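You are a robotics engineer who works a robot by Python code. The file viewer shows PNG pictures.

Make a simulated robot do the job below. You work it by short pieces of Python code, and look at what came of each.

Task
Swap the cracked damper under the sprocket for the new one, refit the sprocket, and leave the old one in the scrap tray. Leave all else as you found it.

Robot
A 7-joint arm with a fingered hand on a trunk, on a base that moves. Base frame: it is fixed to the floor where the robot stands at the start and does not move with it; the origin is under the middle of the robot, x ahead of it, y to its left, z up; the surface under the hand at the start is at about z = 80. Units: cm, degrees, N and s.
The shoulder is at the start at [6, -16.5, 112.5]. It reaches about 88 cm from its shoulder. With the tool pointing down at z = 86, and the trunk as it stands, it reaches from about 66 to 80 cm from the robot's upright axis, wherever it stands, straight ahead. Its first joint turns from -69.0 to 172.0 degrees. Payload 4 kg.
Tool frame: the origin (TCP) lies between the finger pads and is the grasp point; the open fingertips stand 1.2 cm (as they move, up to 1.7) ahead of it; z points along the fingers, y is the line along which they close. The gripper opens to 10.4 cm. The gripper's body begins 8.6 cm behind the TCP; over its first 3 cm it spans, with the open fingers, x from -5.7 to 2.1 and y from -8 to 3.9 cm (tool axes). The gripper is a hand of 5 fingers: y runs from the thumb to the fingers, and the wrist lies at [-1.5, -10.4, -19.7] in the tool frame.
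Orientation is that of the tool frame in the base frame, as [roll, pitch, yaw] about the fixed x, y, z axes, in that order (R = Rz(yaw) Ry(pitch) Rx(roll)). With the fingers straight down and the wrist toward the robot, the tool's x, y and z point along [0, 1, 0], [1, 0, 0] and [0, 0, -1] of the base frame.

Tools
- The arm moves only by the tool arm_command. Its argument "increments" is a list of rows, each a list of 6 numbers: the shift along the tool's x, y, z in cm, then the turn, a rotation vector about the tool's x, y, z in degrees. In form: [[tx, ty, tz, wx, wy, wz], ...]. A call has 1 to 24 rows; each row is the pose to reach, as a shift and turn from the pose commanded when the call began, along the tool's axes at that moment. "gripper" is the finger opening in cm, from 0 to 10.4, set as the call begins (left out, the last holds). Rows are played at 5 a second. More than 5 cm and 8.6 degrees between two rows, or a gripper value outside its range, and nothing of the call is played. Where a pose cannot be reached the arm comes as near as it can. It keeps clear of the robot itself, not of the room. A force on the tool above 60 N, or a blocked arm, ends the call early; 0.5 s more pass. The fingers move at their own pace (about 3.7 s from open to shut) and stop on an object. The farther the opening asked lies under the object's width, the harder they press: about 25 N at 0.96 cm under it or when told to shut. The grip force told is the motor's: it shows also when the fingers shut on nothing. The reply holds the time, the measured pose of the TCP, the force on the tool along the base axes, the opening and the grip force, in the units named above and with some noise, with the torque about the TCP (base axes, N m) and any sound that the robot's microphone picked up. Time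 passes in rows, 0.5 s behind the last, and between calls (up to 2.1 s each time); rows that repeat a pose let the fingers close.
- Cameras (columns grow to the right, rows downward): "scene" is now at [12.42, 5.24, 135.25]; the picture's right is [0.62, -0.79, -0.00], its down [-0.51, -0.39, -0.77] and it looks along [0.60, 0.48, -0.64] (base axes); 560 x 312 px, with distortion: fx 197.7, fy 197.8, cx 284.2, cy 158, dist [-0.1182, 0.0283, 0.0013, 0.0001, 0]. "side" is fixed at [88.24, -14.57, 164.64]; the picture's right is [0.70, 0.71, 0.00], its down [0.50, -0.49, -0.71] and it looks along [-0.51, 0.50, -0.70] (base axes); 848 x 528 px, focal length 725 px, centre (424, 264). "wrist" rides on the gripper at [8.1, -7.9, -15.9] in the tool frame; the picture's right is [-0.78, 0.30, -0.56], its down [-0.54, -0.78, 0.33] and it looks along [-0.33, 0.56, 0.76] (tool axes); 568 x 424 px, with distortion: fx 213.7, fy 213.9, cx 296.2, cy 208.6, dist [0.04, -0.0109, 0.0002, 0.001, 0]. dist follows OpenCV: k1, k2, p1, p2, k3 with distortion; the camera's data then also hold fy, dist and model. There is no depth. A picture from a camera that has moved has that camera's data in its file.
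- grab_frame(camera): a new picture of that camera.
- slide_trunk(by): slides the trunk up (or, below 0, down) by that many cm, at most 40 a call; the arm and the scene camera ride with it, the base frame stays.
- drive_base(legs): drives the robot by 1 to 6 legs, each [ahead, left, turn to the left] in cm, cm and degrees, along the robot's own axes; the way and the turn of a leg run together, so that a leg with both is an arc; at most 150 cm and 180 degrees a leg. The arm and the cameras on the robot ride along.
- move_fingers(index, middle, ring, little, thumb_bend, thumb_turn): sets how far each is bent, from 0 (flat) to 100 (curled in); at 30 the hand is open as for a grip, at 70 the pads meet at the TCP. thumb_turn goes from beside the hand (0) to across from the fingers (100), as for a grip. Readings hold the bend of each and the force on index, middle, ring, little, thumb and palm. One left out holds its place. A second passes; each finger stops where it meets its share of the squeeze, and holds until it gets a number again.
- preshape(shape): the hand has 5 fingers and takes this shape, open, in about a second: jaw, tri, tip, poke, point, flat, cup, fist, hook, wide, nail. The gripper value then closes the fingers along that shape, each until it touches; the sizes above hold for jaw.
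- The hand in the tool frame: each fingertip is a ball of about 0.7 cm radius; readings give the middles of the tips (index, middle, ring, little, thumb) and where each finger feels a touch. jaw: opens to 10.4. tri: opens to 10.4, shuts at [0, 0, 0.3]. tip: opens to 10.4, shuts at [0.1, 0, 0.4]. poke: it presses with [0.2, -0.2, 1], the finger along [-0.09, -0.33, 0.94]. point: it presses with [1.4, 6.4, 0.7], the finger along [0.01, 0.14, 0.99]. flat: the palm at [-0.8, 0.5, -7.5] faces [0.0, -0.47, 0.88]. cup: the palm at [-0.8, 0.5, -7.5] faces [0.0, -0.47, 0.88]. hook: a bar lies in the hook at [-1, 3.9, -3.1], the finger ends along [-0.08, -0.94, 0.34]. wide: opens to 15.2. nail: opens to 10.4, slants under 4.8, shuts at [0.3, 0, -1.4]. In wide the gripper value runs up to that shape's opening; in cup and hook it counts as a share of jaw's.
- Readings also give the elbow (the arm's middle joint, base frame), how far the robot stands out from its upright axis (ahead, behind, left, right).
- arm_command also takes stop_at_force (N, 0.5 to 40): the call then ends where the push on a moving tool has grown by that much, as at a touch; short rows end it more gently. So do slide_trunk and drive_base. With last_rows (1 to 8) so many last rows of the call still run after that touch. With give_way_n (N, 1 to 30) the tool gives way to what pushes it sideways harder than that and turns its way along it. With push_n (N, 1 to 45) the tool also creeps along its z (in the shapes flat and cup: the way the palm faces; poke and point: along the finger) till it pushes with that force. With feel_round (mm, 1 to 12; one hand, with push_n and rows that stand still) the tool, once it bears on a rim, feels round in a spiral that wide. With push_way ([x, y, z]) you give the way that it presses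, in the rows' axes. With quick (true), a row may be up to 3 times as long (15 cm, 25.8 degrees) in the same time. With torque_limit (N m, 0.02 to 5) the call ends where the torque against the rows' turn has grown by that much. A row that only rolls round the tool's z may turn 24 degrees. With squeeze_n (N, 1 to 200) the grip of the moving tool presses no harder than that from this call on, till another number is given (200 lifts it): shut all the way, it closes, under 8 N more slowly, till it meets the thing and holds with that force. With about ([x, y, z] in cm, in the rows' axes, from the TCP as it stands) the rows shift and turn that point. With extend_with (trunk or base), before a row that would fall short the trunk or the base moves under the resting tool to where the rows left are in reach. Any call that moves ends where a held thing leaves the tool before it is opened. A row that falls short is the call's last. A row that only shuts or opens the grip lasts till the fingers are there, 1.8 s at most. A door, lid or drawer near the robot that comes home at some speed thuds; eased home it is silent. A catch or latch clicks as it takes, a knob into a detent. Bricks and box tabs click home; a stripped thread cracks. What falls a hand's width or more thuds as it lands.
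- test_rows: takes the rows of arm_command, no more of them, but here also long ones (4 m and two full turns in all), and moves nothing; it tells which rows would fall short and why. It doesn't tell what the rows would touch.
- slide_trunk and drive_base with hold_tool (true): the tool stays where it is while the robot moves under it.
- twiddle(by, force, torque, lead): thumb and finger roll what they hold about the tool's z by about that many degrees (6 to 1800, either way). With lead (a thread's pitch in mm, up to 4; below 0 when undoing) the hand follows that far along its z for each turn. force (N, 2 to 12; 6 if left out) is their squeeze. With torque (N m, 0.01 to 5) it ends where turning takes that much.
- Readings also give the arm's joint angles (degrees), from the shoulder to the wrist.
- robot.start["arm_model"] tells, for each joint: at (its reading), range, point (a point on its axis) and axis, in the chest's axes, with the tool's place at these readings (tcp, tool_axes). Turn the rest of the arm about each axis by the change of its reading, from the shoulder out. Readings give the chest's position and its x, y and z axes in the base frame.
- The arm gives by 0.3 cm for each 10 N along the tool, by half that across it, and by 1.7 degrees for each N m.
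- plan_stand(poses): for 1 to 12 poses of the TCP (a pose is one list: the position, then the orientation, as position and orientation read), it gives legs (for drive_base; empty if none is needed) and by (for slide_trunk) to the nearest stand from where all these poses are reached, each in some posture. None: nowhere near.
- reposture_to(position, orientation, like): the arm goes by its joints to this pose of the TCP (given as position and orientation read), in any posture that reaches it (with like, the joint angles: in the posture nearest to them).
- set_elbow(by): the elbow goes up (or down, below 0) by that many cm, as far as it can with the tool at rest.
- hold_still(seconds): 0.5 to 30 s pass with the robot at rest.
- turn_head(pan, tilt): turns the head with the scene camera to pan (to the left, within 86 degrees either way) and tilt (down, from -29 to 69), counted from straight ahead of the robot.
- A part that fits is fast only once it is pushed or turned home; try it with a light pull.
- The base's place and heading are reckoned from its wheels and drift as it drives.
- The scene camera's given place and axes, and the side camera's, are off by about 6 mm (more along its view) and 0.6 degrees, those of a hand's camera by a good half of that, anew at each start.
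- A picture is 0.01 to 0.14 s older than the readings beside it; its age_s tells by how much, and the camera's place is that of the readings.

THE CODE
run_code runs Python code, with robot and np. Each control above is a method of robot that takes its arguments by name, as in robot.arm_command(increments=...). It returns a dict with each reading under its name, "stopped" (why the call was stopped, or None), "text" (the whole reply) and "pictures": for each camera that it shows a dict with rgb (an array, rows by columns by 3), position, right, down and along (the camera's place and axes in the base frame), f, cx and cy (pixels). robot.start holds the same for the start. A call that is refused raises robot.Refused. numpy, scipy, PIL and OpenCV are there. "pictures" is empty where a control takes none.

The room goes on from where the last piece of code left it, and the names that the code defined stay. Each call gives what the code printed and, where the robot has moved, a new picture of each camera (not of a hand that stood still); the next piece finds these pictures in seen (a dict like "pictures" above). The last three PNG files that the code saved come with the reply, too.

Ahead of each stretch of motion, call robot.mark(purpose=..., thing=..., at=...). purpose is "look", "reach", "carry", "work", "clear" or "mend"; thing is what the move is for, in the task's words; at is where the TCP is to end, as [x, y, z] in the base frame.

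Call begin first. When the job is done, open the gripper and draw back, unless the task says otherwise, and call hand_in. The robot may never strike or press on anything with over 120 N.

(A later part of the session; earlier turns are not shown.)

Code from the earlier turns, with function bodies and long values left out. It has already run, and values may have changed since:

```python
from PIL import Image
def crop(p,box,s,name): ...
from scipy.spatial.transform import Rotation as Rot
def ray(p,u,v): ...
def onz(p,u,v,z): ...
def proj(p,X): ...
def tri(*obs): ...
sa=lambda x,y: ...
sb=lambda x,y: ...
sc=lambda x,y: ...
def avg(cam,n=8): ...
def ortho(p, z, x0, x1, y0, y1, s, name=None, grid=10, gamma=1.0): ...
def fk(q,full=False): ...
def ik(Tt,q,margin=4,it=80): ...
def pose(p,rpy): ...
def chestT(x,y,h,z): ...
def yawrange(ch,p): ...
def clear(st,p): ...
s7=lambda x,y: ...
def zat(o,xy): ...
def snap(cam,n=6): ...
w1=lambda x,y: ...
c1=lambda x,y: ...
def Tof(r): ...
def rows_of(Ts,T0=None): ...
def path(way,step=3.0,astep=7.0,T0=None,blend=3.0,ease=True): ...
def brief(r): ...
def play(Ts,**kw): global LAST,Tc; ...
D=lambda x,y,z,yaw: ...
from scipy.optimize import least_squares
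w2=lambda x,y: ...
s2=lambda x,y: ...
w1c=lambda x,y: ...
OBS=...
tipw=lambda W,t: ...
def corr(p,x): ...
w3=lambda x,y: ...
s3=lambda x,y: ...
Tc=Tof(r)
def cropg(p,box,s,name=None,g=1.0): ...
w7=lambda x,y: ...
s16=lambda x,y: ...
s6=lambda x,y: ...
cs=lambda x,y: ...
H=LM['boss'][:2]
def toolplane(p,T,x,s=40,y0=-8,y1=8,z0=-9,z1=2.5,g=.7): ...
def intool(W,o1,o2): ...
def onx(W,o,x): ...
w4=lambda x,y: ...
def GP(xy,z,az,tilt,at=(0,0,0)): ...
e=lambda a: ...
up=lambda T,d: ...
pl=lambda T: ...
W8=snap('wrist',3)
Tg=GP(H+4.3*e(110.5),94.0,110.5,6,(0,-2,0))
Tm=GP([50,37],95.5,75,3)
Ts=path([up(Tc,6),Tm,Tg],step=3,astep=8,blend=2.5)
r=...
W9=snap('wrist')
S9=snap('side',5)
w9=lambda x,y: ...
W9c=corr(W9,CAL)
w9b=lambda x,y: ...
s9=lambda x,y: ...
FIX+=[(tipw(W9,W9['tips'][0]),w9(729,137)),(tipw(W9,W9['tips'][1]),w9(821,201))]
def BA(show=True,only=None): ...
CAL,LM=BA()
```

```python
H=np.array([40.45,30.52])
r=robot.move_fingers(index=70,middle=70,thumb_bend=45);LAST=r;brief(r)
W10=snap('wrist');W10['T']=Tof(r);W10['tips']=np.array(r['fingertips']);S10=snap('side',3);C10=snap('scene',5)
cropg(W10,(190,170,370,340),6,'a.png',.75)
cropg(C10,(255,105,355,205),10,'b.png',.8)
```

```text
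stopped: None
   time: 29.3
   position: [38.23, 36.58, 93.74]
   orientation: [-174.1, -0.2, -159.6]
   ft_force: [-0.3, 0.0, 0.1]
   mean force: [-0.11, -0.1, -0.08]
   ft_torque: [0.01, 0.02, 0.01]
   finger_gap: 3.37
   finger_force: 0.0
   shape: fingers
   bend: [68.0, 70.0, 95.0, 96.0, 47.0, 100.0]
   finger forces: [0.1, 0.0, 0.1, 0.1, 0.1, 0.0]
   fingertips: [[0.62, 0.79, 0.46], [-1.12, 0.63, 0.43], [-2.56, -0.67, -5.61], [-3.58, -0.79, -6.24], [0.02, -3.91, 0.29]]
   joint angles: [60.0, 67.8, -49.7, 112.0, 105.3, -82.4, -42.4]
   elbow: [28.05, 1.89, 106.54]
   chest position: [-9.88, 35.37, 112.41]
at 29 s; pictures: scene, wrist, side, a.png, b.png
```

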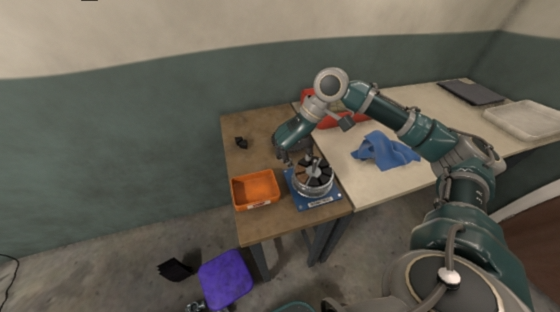

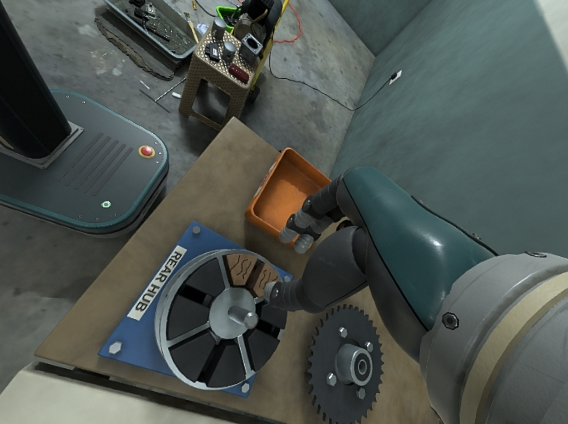

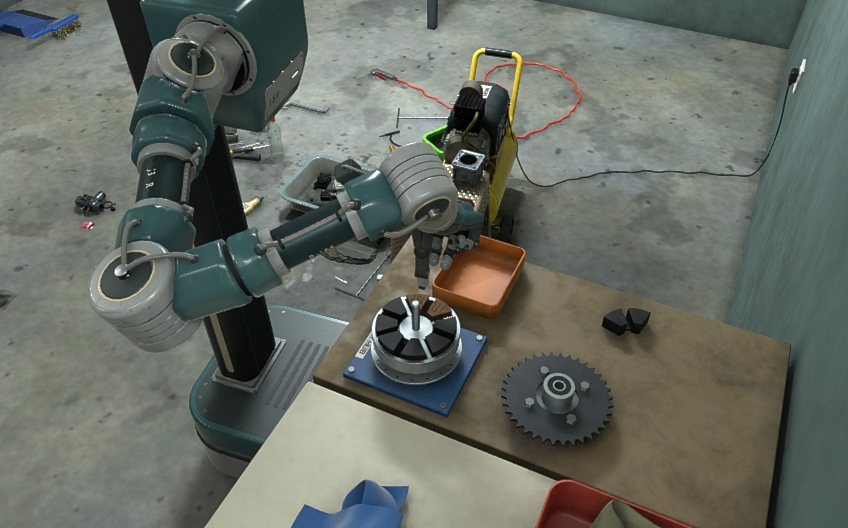

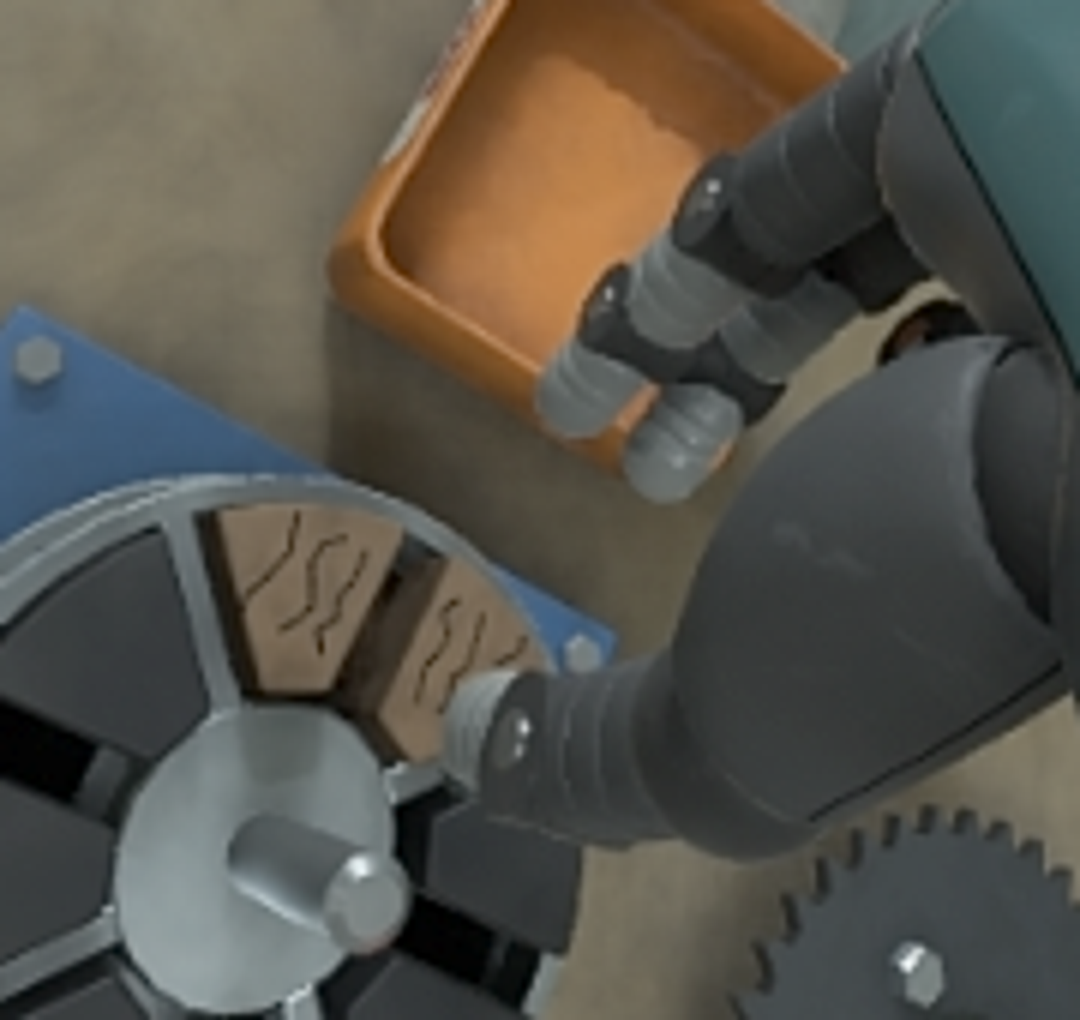

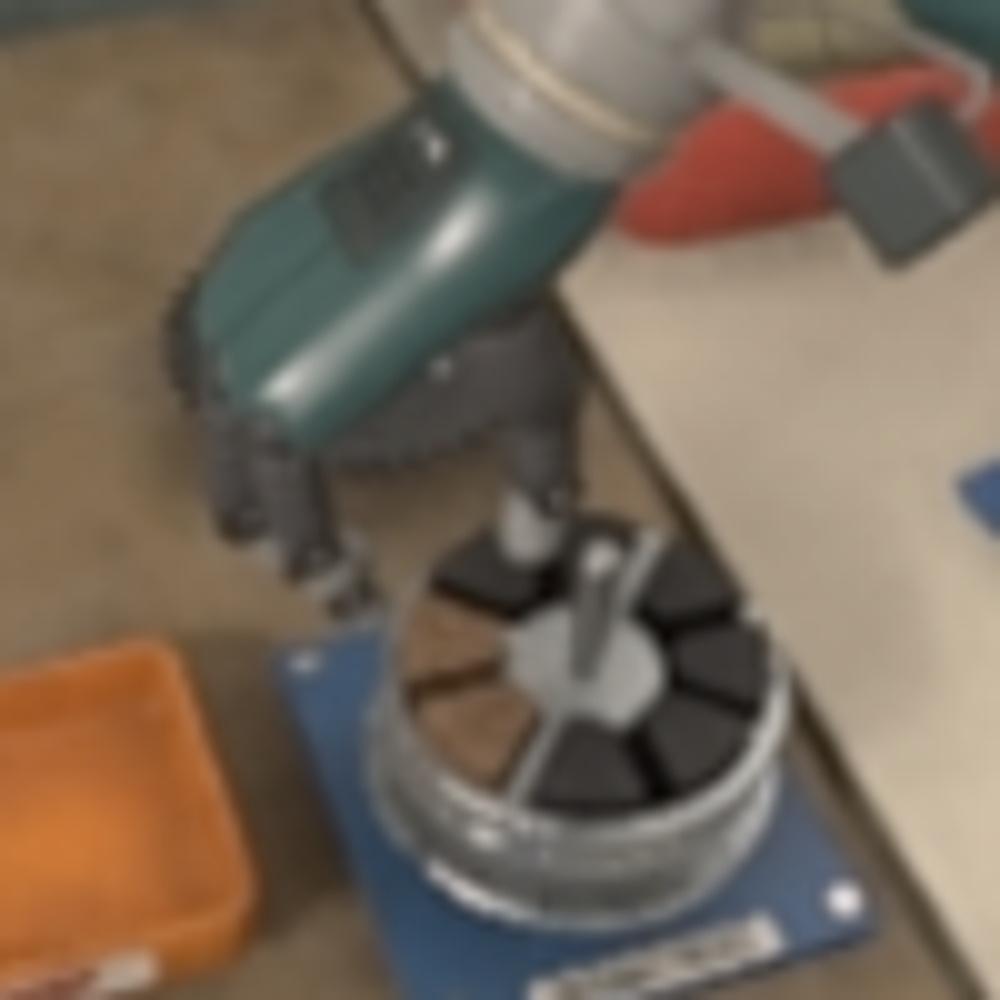

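```python
r=robot.move_fingers(index=73,middle=72.5,thumb_bend=42);LAST=r;brief(r)
W10=snap('wrist');W10['T']=Tof(r);W10['tips']=np.array(r['fingertips']);C10=snap('scene',5)
cropg(W10,(190,170,370,340),6,'a.png',.75)
cropg(C10,(255,105,355,205),10,'b.png',.8)
```

```text
stopped: None
   time: 30.1
   position: [38.23, 36.58, 93.74]
   orientation: [-174.1, -0.2, -159.6]
   ft_force: [-0.4, 0.2, 0.0]
   mean force: [0.08, 0.05, 0.14]
   ft_torque: [-0.03, -0.03, 0.01]
   finger_gap: 3.02
   finger_force: 0.1
   shape: fingers
   bend: [73.0, 72.0, 95.0, 96.0, 47.0, 100.0]
   finger forces: [0.0, 0.1, 0.0, 0.0, 0.0, 0.0]
   fingertips: [[0.62, 0.19, 0.06], [-1.08, 0.31, -0.04], [-2.56, -0.67, -5.61], [-3.58, -0.79, -6.24], [-0.02, -4.48, 0.3]]
   joint angles: [60.0, 67.8, -49.7, 112.0, 105.3, -82.4, -42.4]
   elbow: [28.05, 1.89, 106.54]
   chest position: [-9.88, 35.37, 112.41]
at 30 s; pictures: scene, wrist, side, a.png, b.png
```

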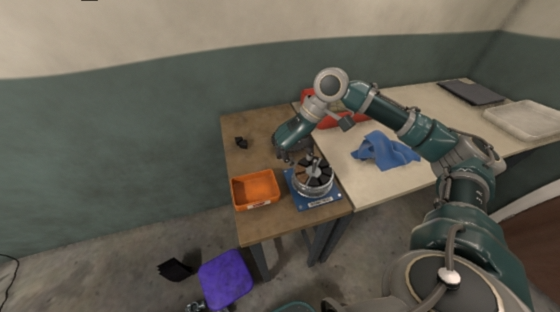

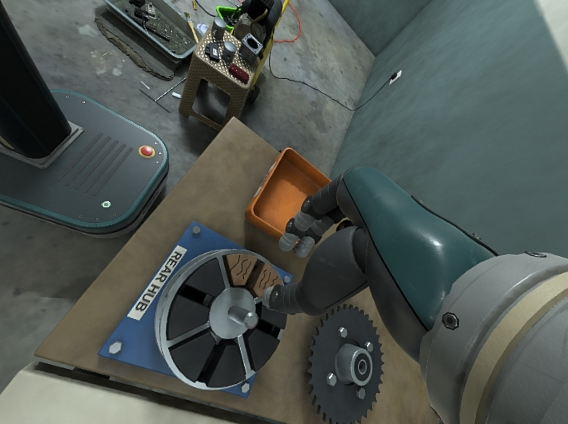

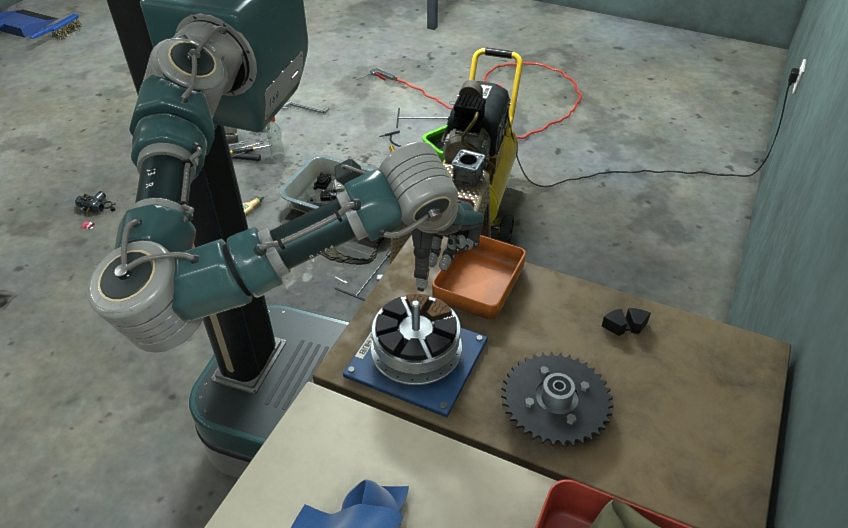

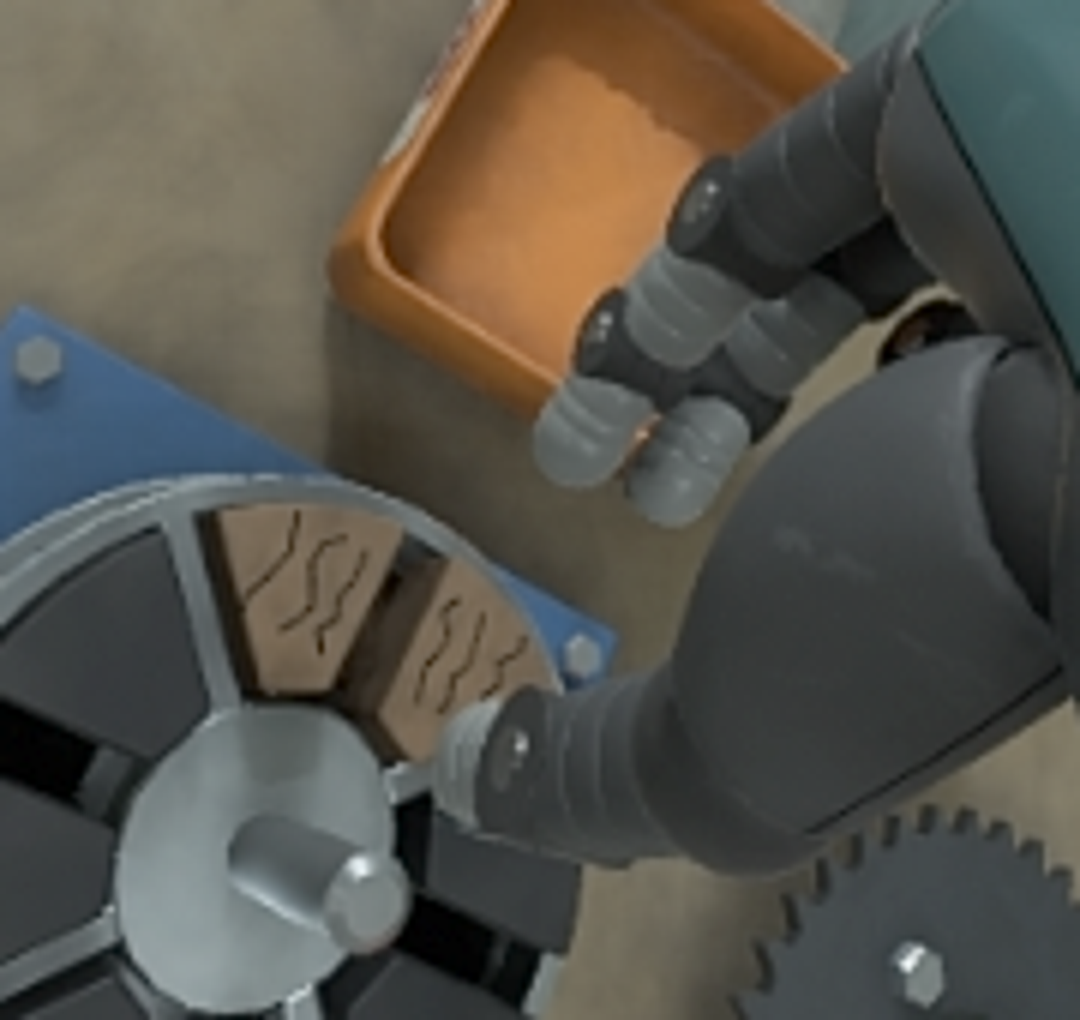

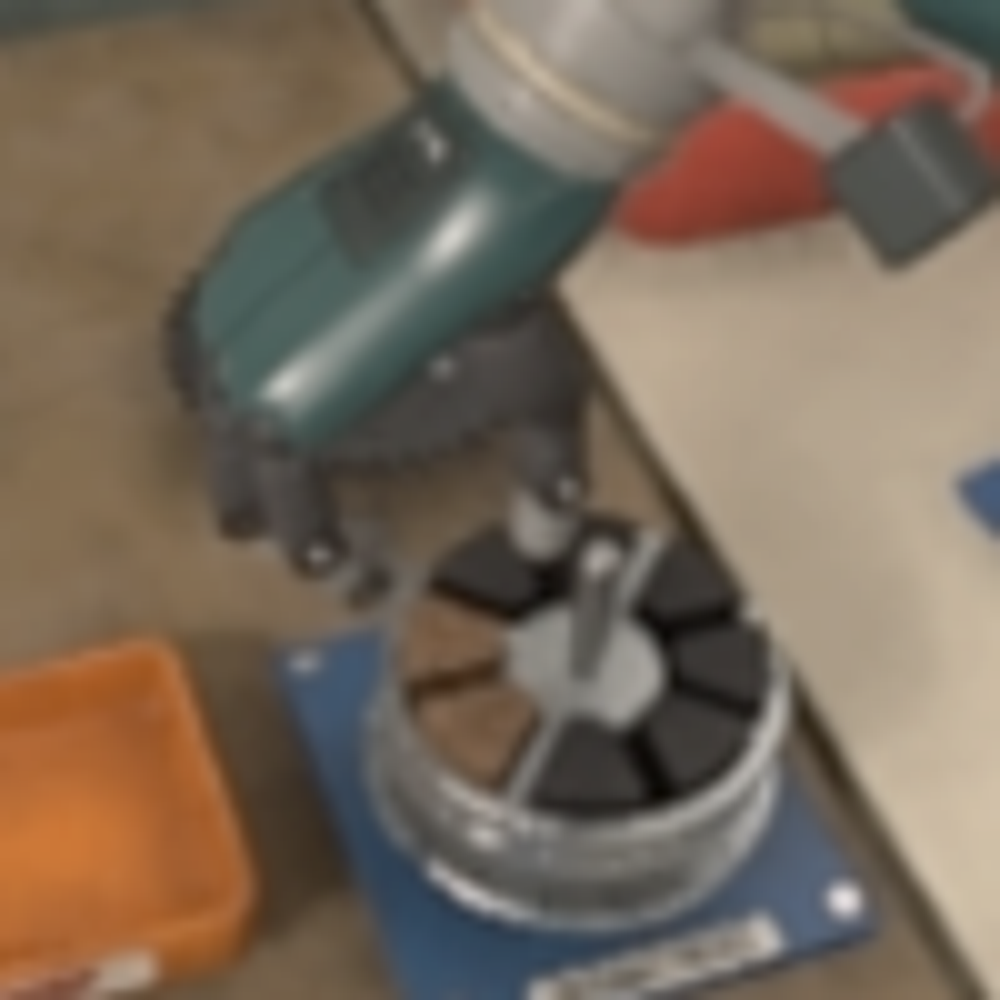

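```python
Tc=Tof(r)
AZ=110.0;FM=(-0.23,0.25,0.0)
def HP(u,z,v=0,daz=0,tilt=5.5): return GP(H+u*e(AZ)+v*e(AZ+90),z,AZ+3.3+daz,tilt,FM)
def hubco(X):
    X=np.atleast_2d(X);return np.stack([(X[:,:2]-H)@e(AZ),(X[:,:2]-H)@e(AZ+90),X[:,2]],1).round(2)
def tipsW(r): T=Tof(r);return np.array(r['fingertips'])[[0,1,4]]@T[:3,:3].T+T[:3,3]
robot.mark(purpose="reach",thing="cracked damper",at=[float(v) for v in HP(6.2,87.7)[:3,3]])
r=play(path([HP(6.9,92),HP(6.6,88.7)],step=1.0),stop_at_force=3,squeeze_n=10)
print(hubco(tipsW(r)))
def look(tag,r,n=5):
    W=snap('wrist',n);W['T']=Tof(r);W['tips']=np.array(r['fingertips']);S_=snap('side',3);C_=snap('scene',3)
    globals()['W'+tag]=W;globals()['S'+tag]=S_;globals()['C'+tag]=C_
    return W,S_,C_
W,S_,C_=look('11',r)
cropg(W,(200,200,340,340),8,'a.png',.75)
Image.fromarray(np.hstack([cropg(S_,(365,260,470,370),8,None,.8),cropg(C_,(270,130,350,210),11,None,.8)])).save('b.png')
```

```text
stopped: None
   time: 32.5
   position: [38.08, 36.36, 88.86]
   orientation: [-174.5, 0.0, -156.5]
   ft_force: [-1.0, 0.2, 0.2]
   ft_torque: [0.0, 0.01, 0.02]
   finger_gap: 3.11
   finger_force: 0.2
   shape: fingers
   bend: [73.0, 72.0, 95.0, 96.0, 46.0, 99.0]
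   finger forces: [0.1, 0.0, 0.1, 0.0, 0.0, 0.0]
   fingertips: [[0.55, 0.02, 0.0], [-1.08, 0.31, -0.04], [-2.56, -0.67, -5.61], [-3.58, -0.79, -6.24], [-0.02, -4.49, 0.31]]
   joint angles: [55.8, 68.8, -53.8, 111.4, 103.8, -76.8, -49.6]
   elbow: [27.3, 1.31, 105.48]
   joints allow a turn about the tool's z of: [180.0, -150.0]
   chest position: [-10.01, 35.37, 112.41]
[[ 6.280e+00  7.800e-01  8.886e+01]
 [ 6.680e+00 -8.300e-01  8.887e+01]
 [ 1.810e+00 -6.000e-02  8.898e+01]]
at 33 s; pictures: scene, wrist, side, a.png, b.png
```

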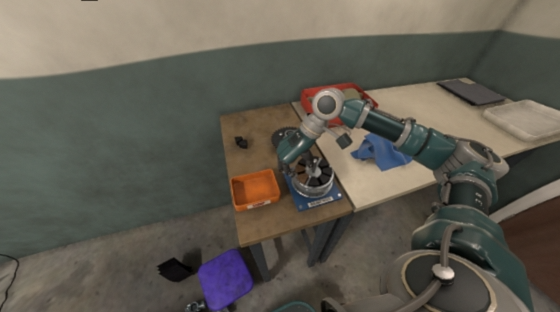

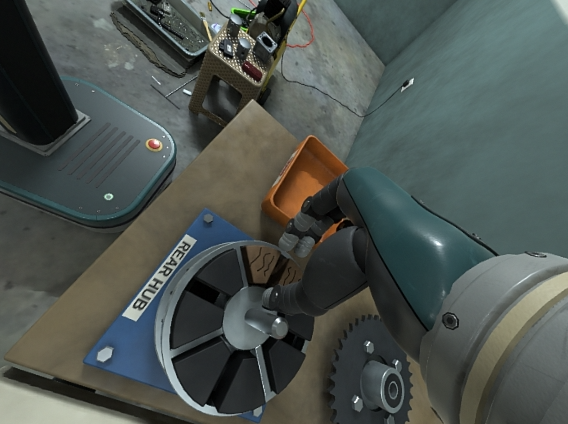

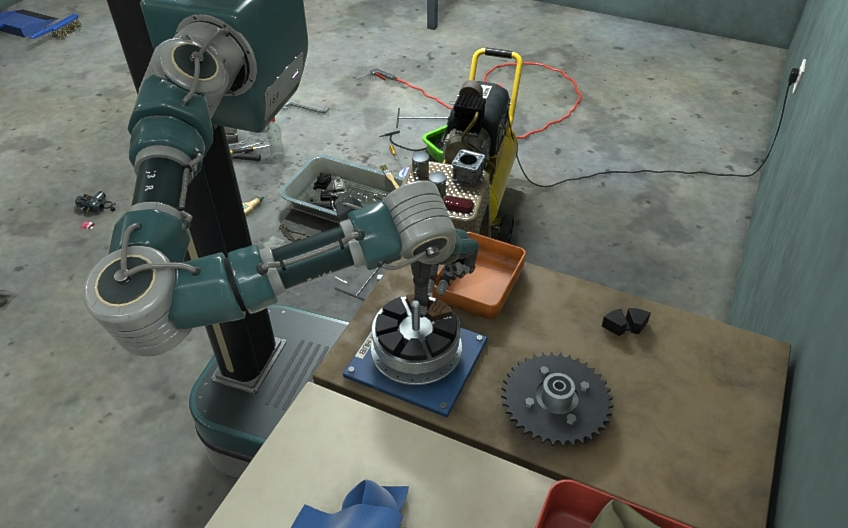

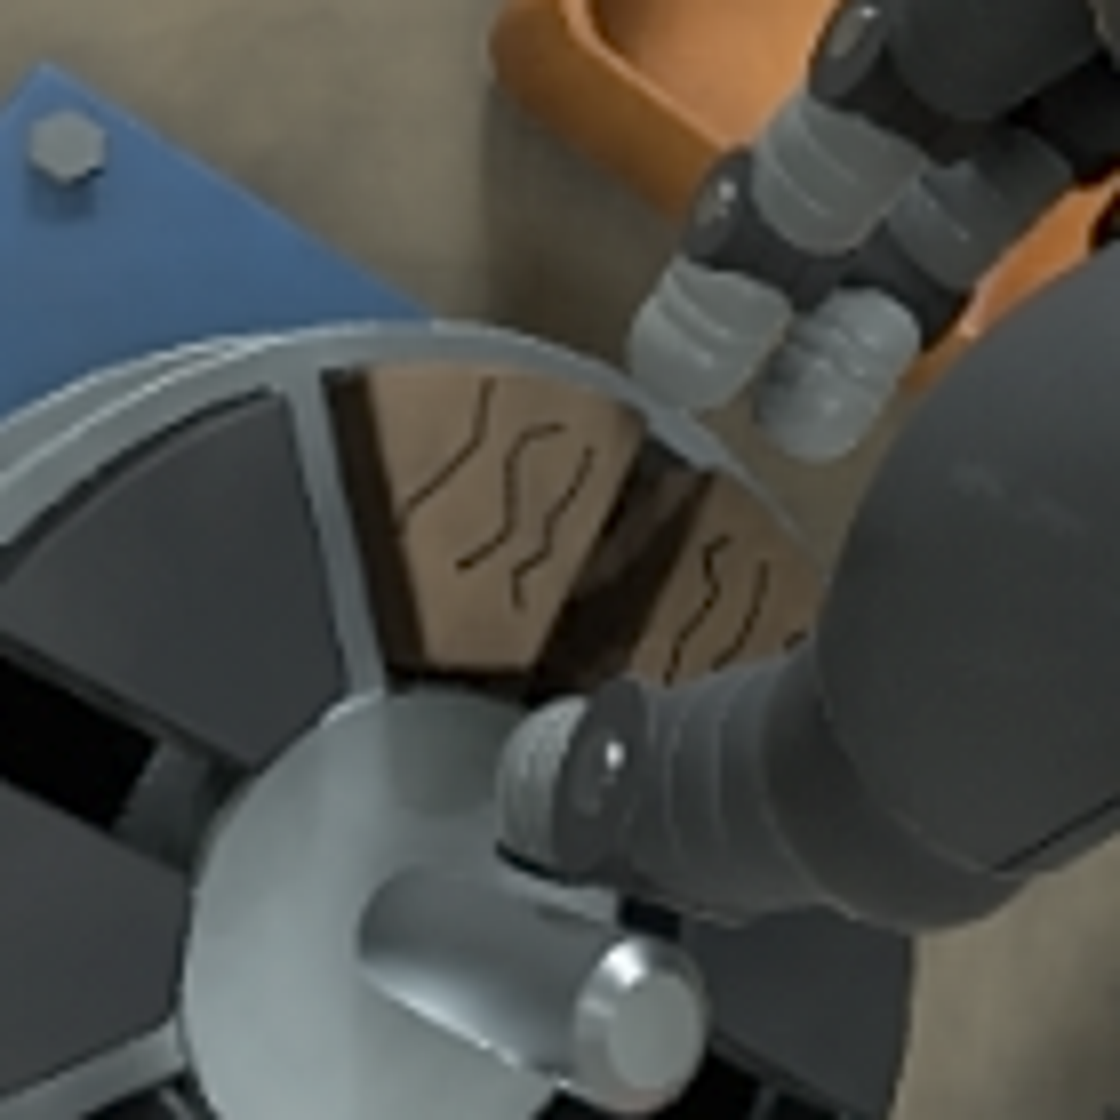

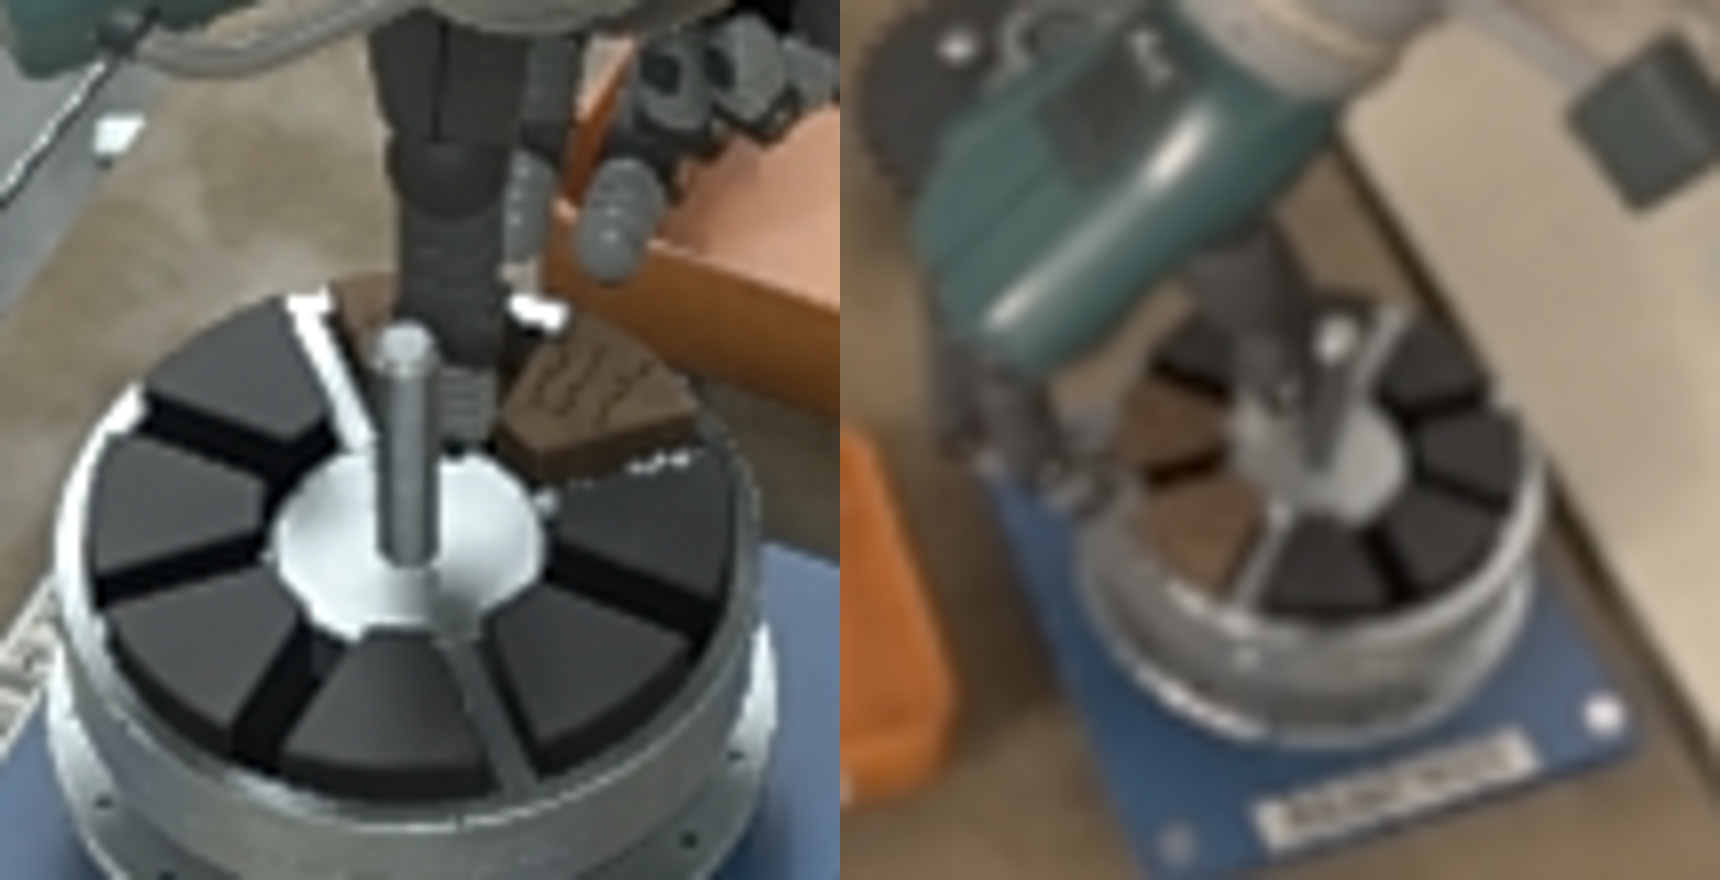

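```python
np.set_printoptions(suppress=True)
cw=lambda W,box,s:(lambda x,y:(corr(W,CAL),box[0]+x/s-.5,box[1]+y/s-.5))
a=cw(W11,(200,200),8);b=cw(S11,(365,260),8)
X,er=tri(a(813,408),b(610,247));print('middle',hubco(X),er)
print('index',hubco(onz(*a(685,358),X[2])))
print('corners',hubco([onz(*a(*q),87.97) for q in [(366,368),(645,412),(713,472),(425,667),(531,668)]]))
print('axle',hubco(onz(*a(648,1028),92.2)),hubco(onz(*a(413,925),87.1)))
print('thumb',hubco(onz(*a(563,775),88.98)),hubco(onz(*b(455,405),88.98)))
```

```text
middle [[ 6.46 -0.96 88.88]] [0.05, 0.05]
index [[ 6.11  0.72 88.88]]
corners [[ 4.36  3.56 87.97]
 [ 5.66  0.5  87.97]
 [ 5.52 -0.6  87.97]
 [ 2.12  1.43 87.97]
 [ 2.64  0.38 87.97]]
axle [[ 0.02 -0.11 92.2 ]] [[ 0.09 -0.06 87.1 ]]
thumb [[ 1.75 -0.02 88.98]] [[ 1.73 -0.11 88.98]]
at 33 s; pictures: none, as the robot has not moved
```

```python
r=play([up(Tc,-d) for d in (.3,.55,.75,.9,1.05,1.15,1.25,1.35,1.45)],stop_at_force=3)
print(hubco(tipsW(r)))
W,S_,C_=look('12',r)
cropg(W,(200,200,340,340),8,'a.png',.75)
Image.fromarray(np.hstack([cropg(S_,(365,260,470,370),8,None,.8),cropg(C_,(270,130,350,210),11,None,.8)])).save('b.png')
```

```text
stopped: stopped in row 9: the force on the tool changed by as much as was asked; the commanded pose now lies on the row's line, as far along as the tool got
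   time: 35.0
   position: [38.11, 36.28, 87.65]
   orientation: [-174.6, 0.0, -156.7]
   ft_force: [-0.2, 1.4, 3.5]
   ft_torque: [-0.05, -0.03, -0.01]
   finger_gap: 2.89
   finger_force: 2.6
   shape: fingers
   bend: [73.0, 72.0, 95.0, 96.0, 43.0, 100.0]
   finger forces: [3.9, 0.0, 0.1, 0.0, 1.6, 0.0]
   fingertips: [[0.46, -0.06, 0.04], [-1.08, 0.31, -0.04], [-2.56, -0.67, -5.61], [-3.58, -0.79, -6.24], [-0.15, -4.27, 0.36]]
   touch: [[0.3, -0.09, 0.65], -, -, -, [-0.24, -4.16, 0.91]]
   joint angles: [54.4, 68.8, -54.2, 111.4, 102.9, -75.5, -50.1]
   elbow: [27.11, 1.16, 105.33]
   joints allow a turn about the tool's z of: [180.0, -150.0]
   chest position: [-9.98, 35.47, 112.44]
   stopped in row 9: the force on the tool changed by as much as was asked; the commanded pose now lies on the row's line, as far along as the tool got
[[ 6.12  0.68 87.62]
 [ 6.59 -0.83 87.66]
 [ 1.94 -0.17 87.69]]
at 35 s; pictures: scene, wrist, side, a.png, b.png
```

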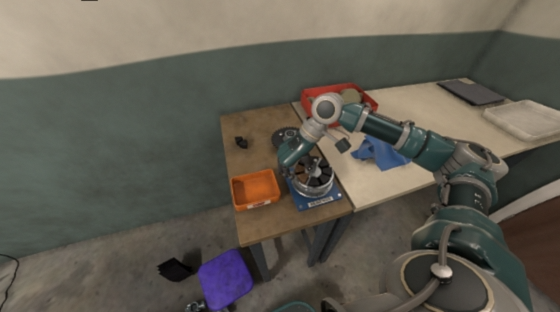

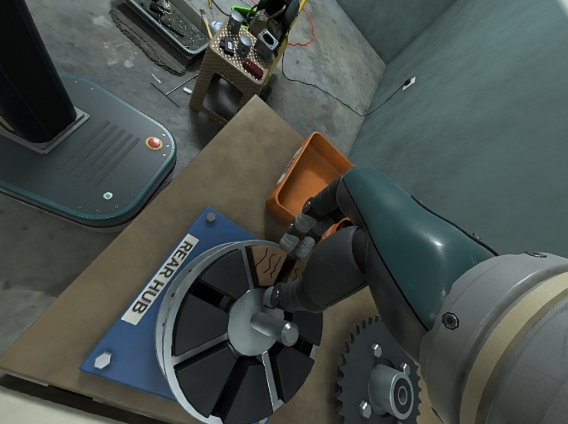

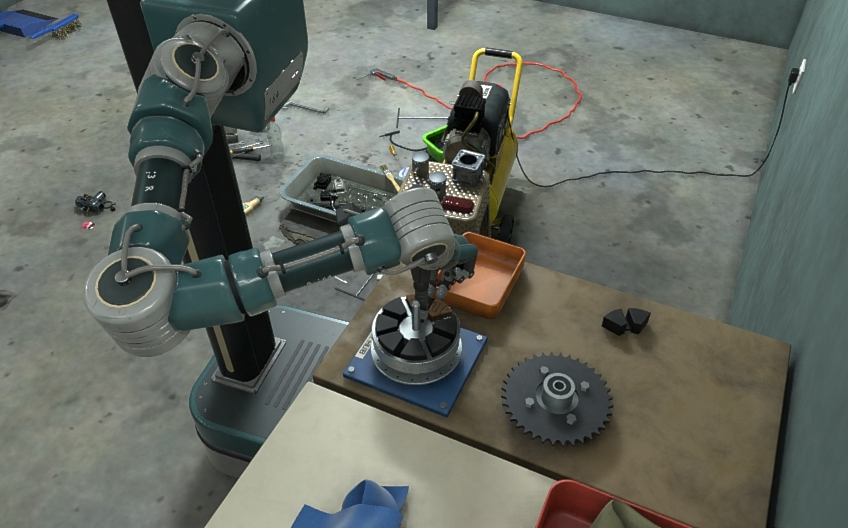

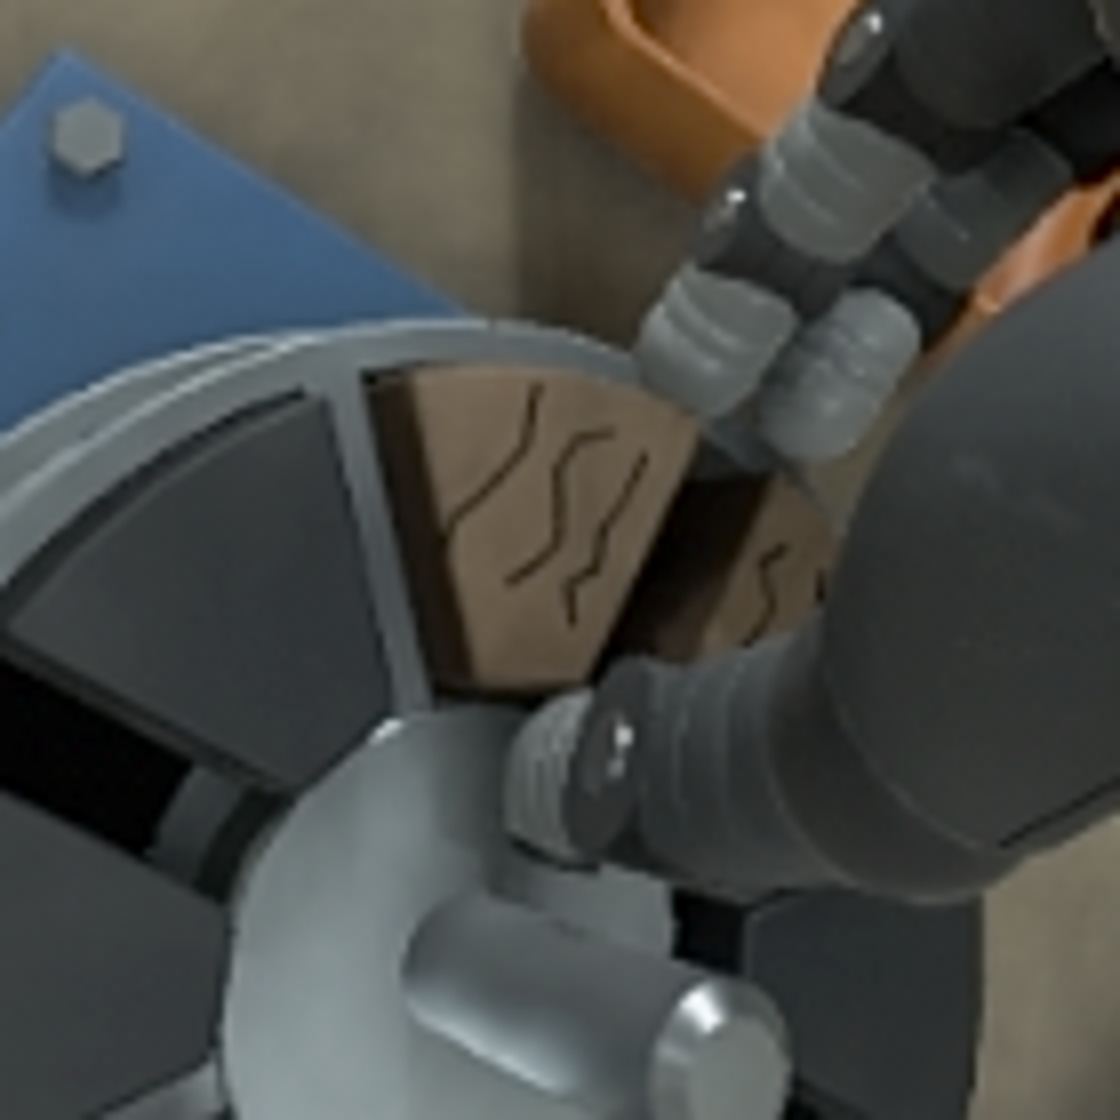

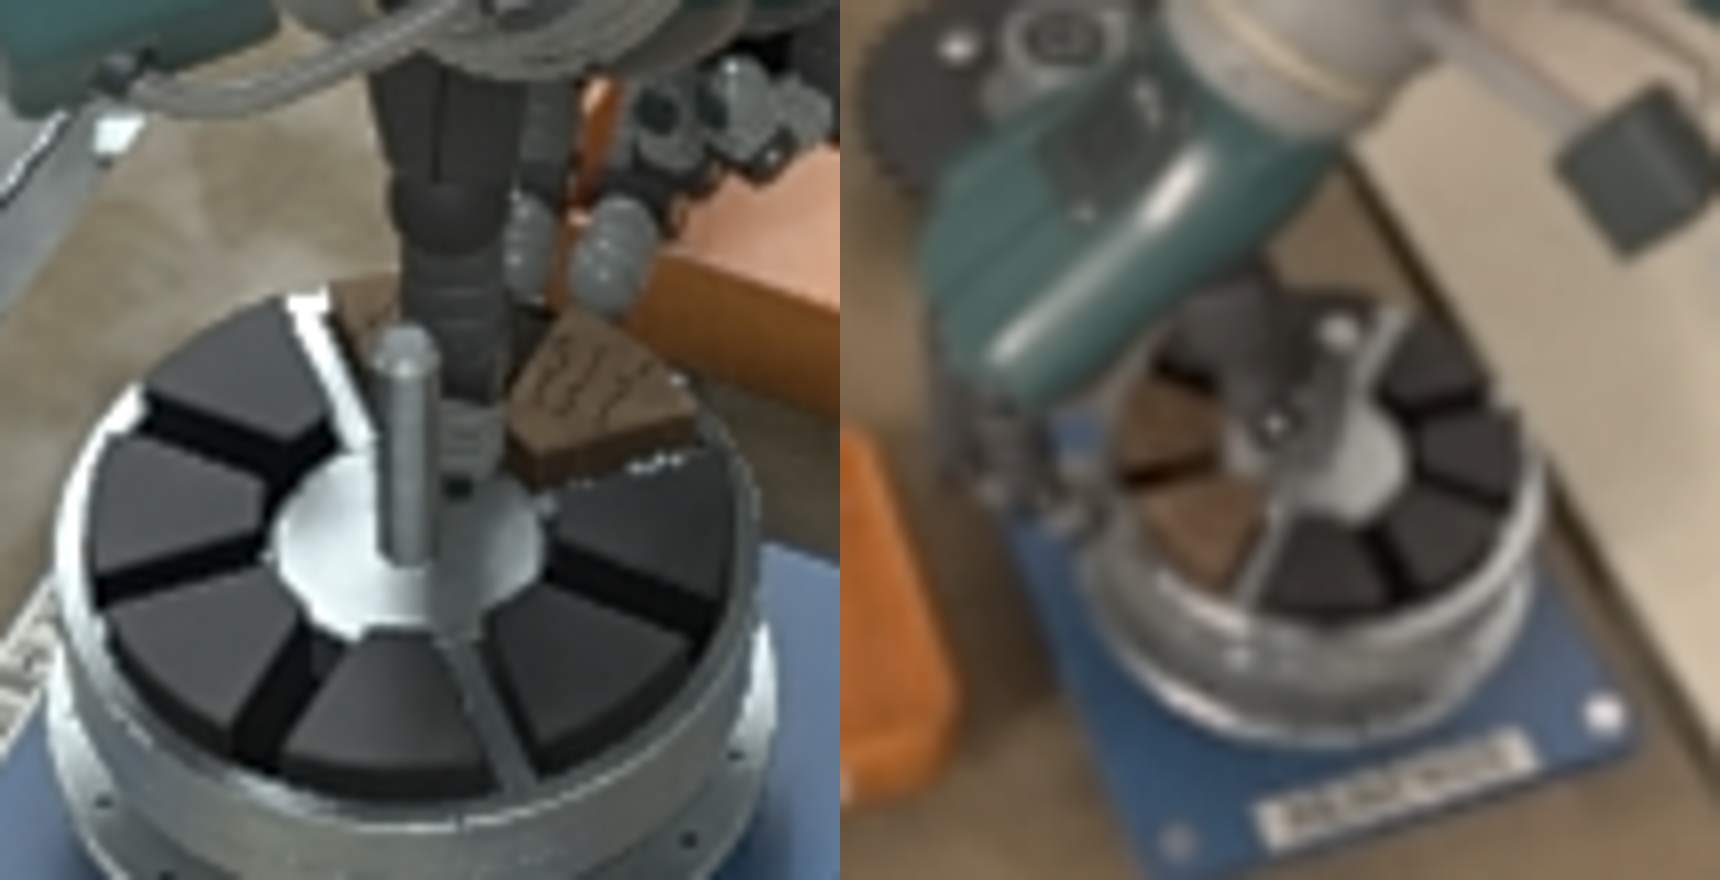

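```python
r=robot.move_fingers(index=75,middle=76,thumb_bend=50);LAST=r;brief(r)
print(hubco(tipsW(r)))
W,S_,C_=look('13',r)
cropg(W,(200,200,340,340),8,'a.png',.75)
Image.fromarray(np.hstack([cropg(S_,(365,260,470,370),8,None,.8),cropg(C_,(270,130,350,210),11,None,.8)])).save('b.png')
```

```text
stopped: None
   time: 36.3
   position: [38.13, 36.28, 87.63]
   orientation: [-174.3, -0.1, -156.7]
   ft_force: [-2.2, 1.3, 1.5]
   mean force: [-0.46, 1.05, 2.27]
   ft_torque: [-0.07, -0.03, -0.03]
   finger_gap: 2.82
   finger_force: 5.3
   shape: fingers
   bend: [73.0, 75.0, 95.0, 96.0, 47.0, 100.0]
   finger forces: [3.0, 2.1, 0.1, 0.1, 5.3, 0.1]
   fingertips: [[0.6, 0.0, -0.17], [-1.03, -0.25, -0.48], [-2.56, -0.67, -5.61], [-3.58, -0.79, -6.24], [-0.2, -4.15, 0.42]]
   touch: [[0.12, -0.15, 0.55], [-0.92, -0.75, -0.07], -, -, [-0.12, -4.08, 0.62]]
   joint angles: [54.4, 68.8, -54.2, 111.4, 102.8, -75.6, -50.1]
   elbow: [27.12, 1.36, 105.34]
   chest position: [-9.95, 35.48, 112.43]
[[ 6.19  0.81 87.8 ]
 [ 6.06 -0.83 88.13]
 [ 2.05 -0.23 87.62]]
at 36 s; pictures: scene, wrist, side, a.png, b.png
```

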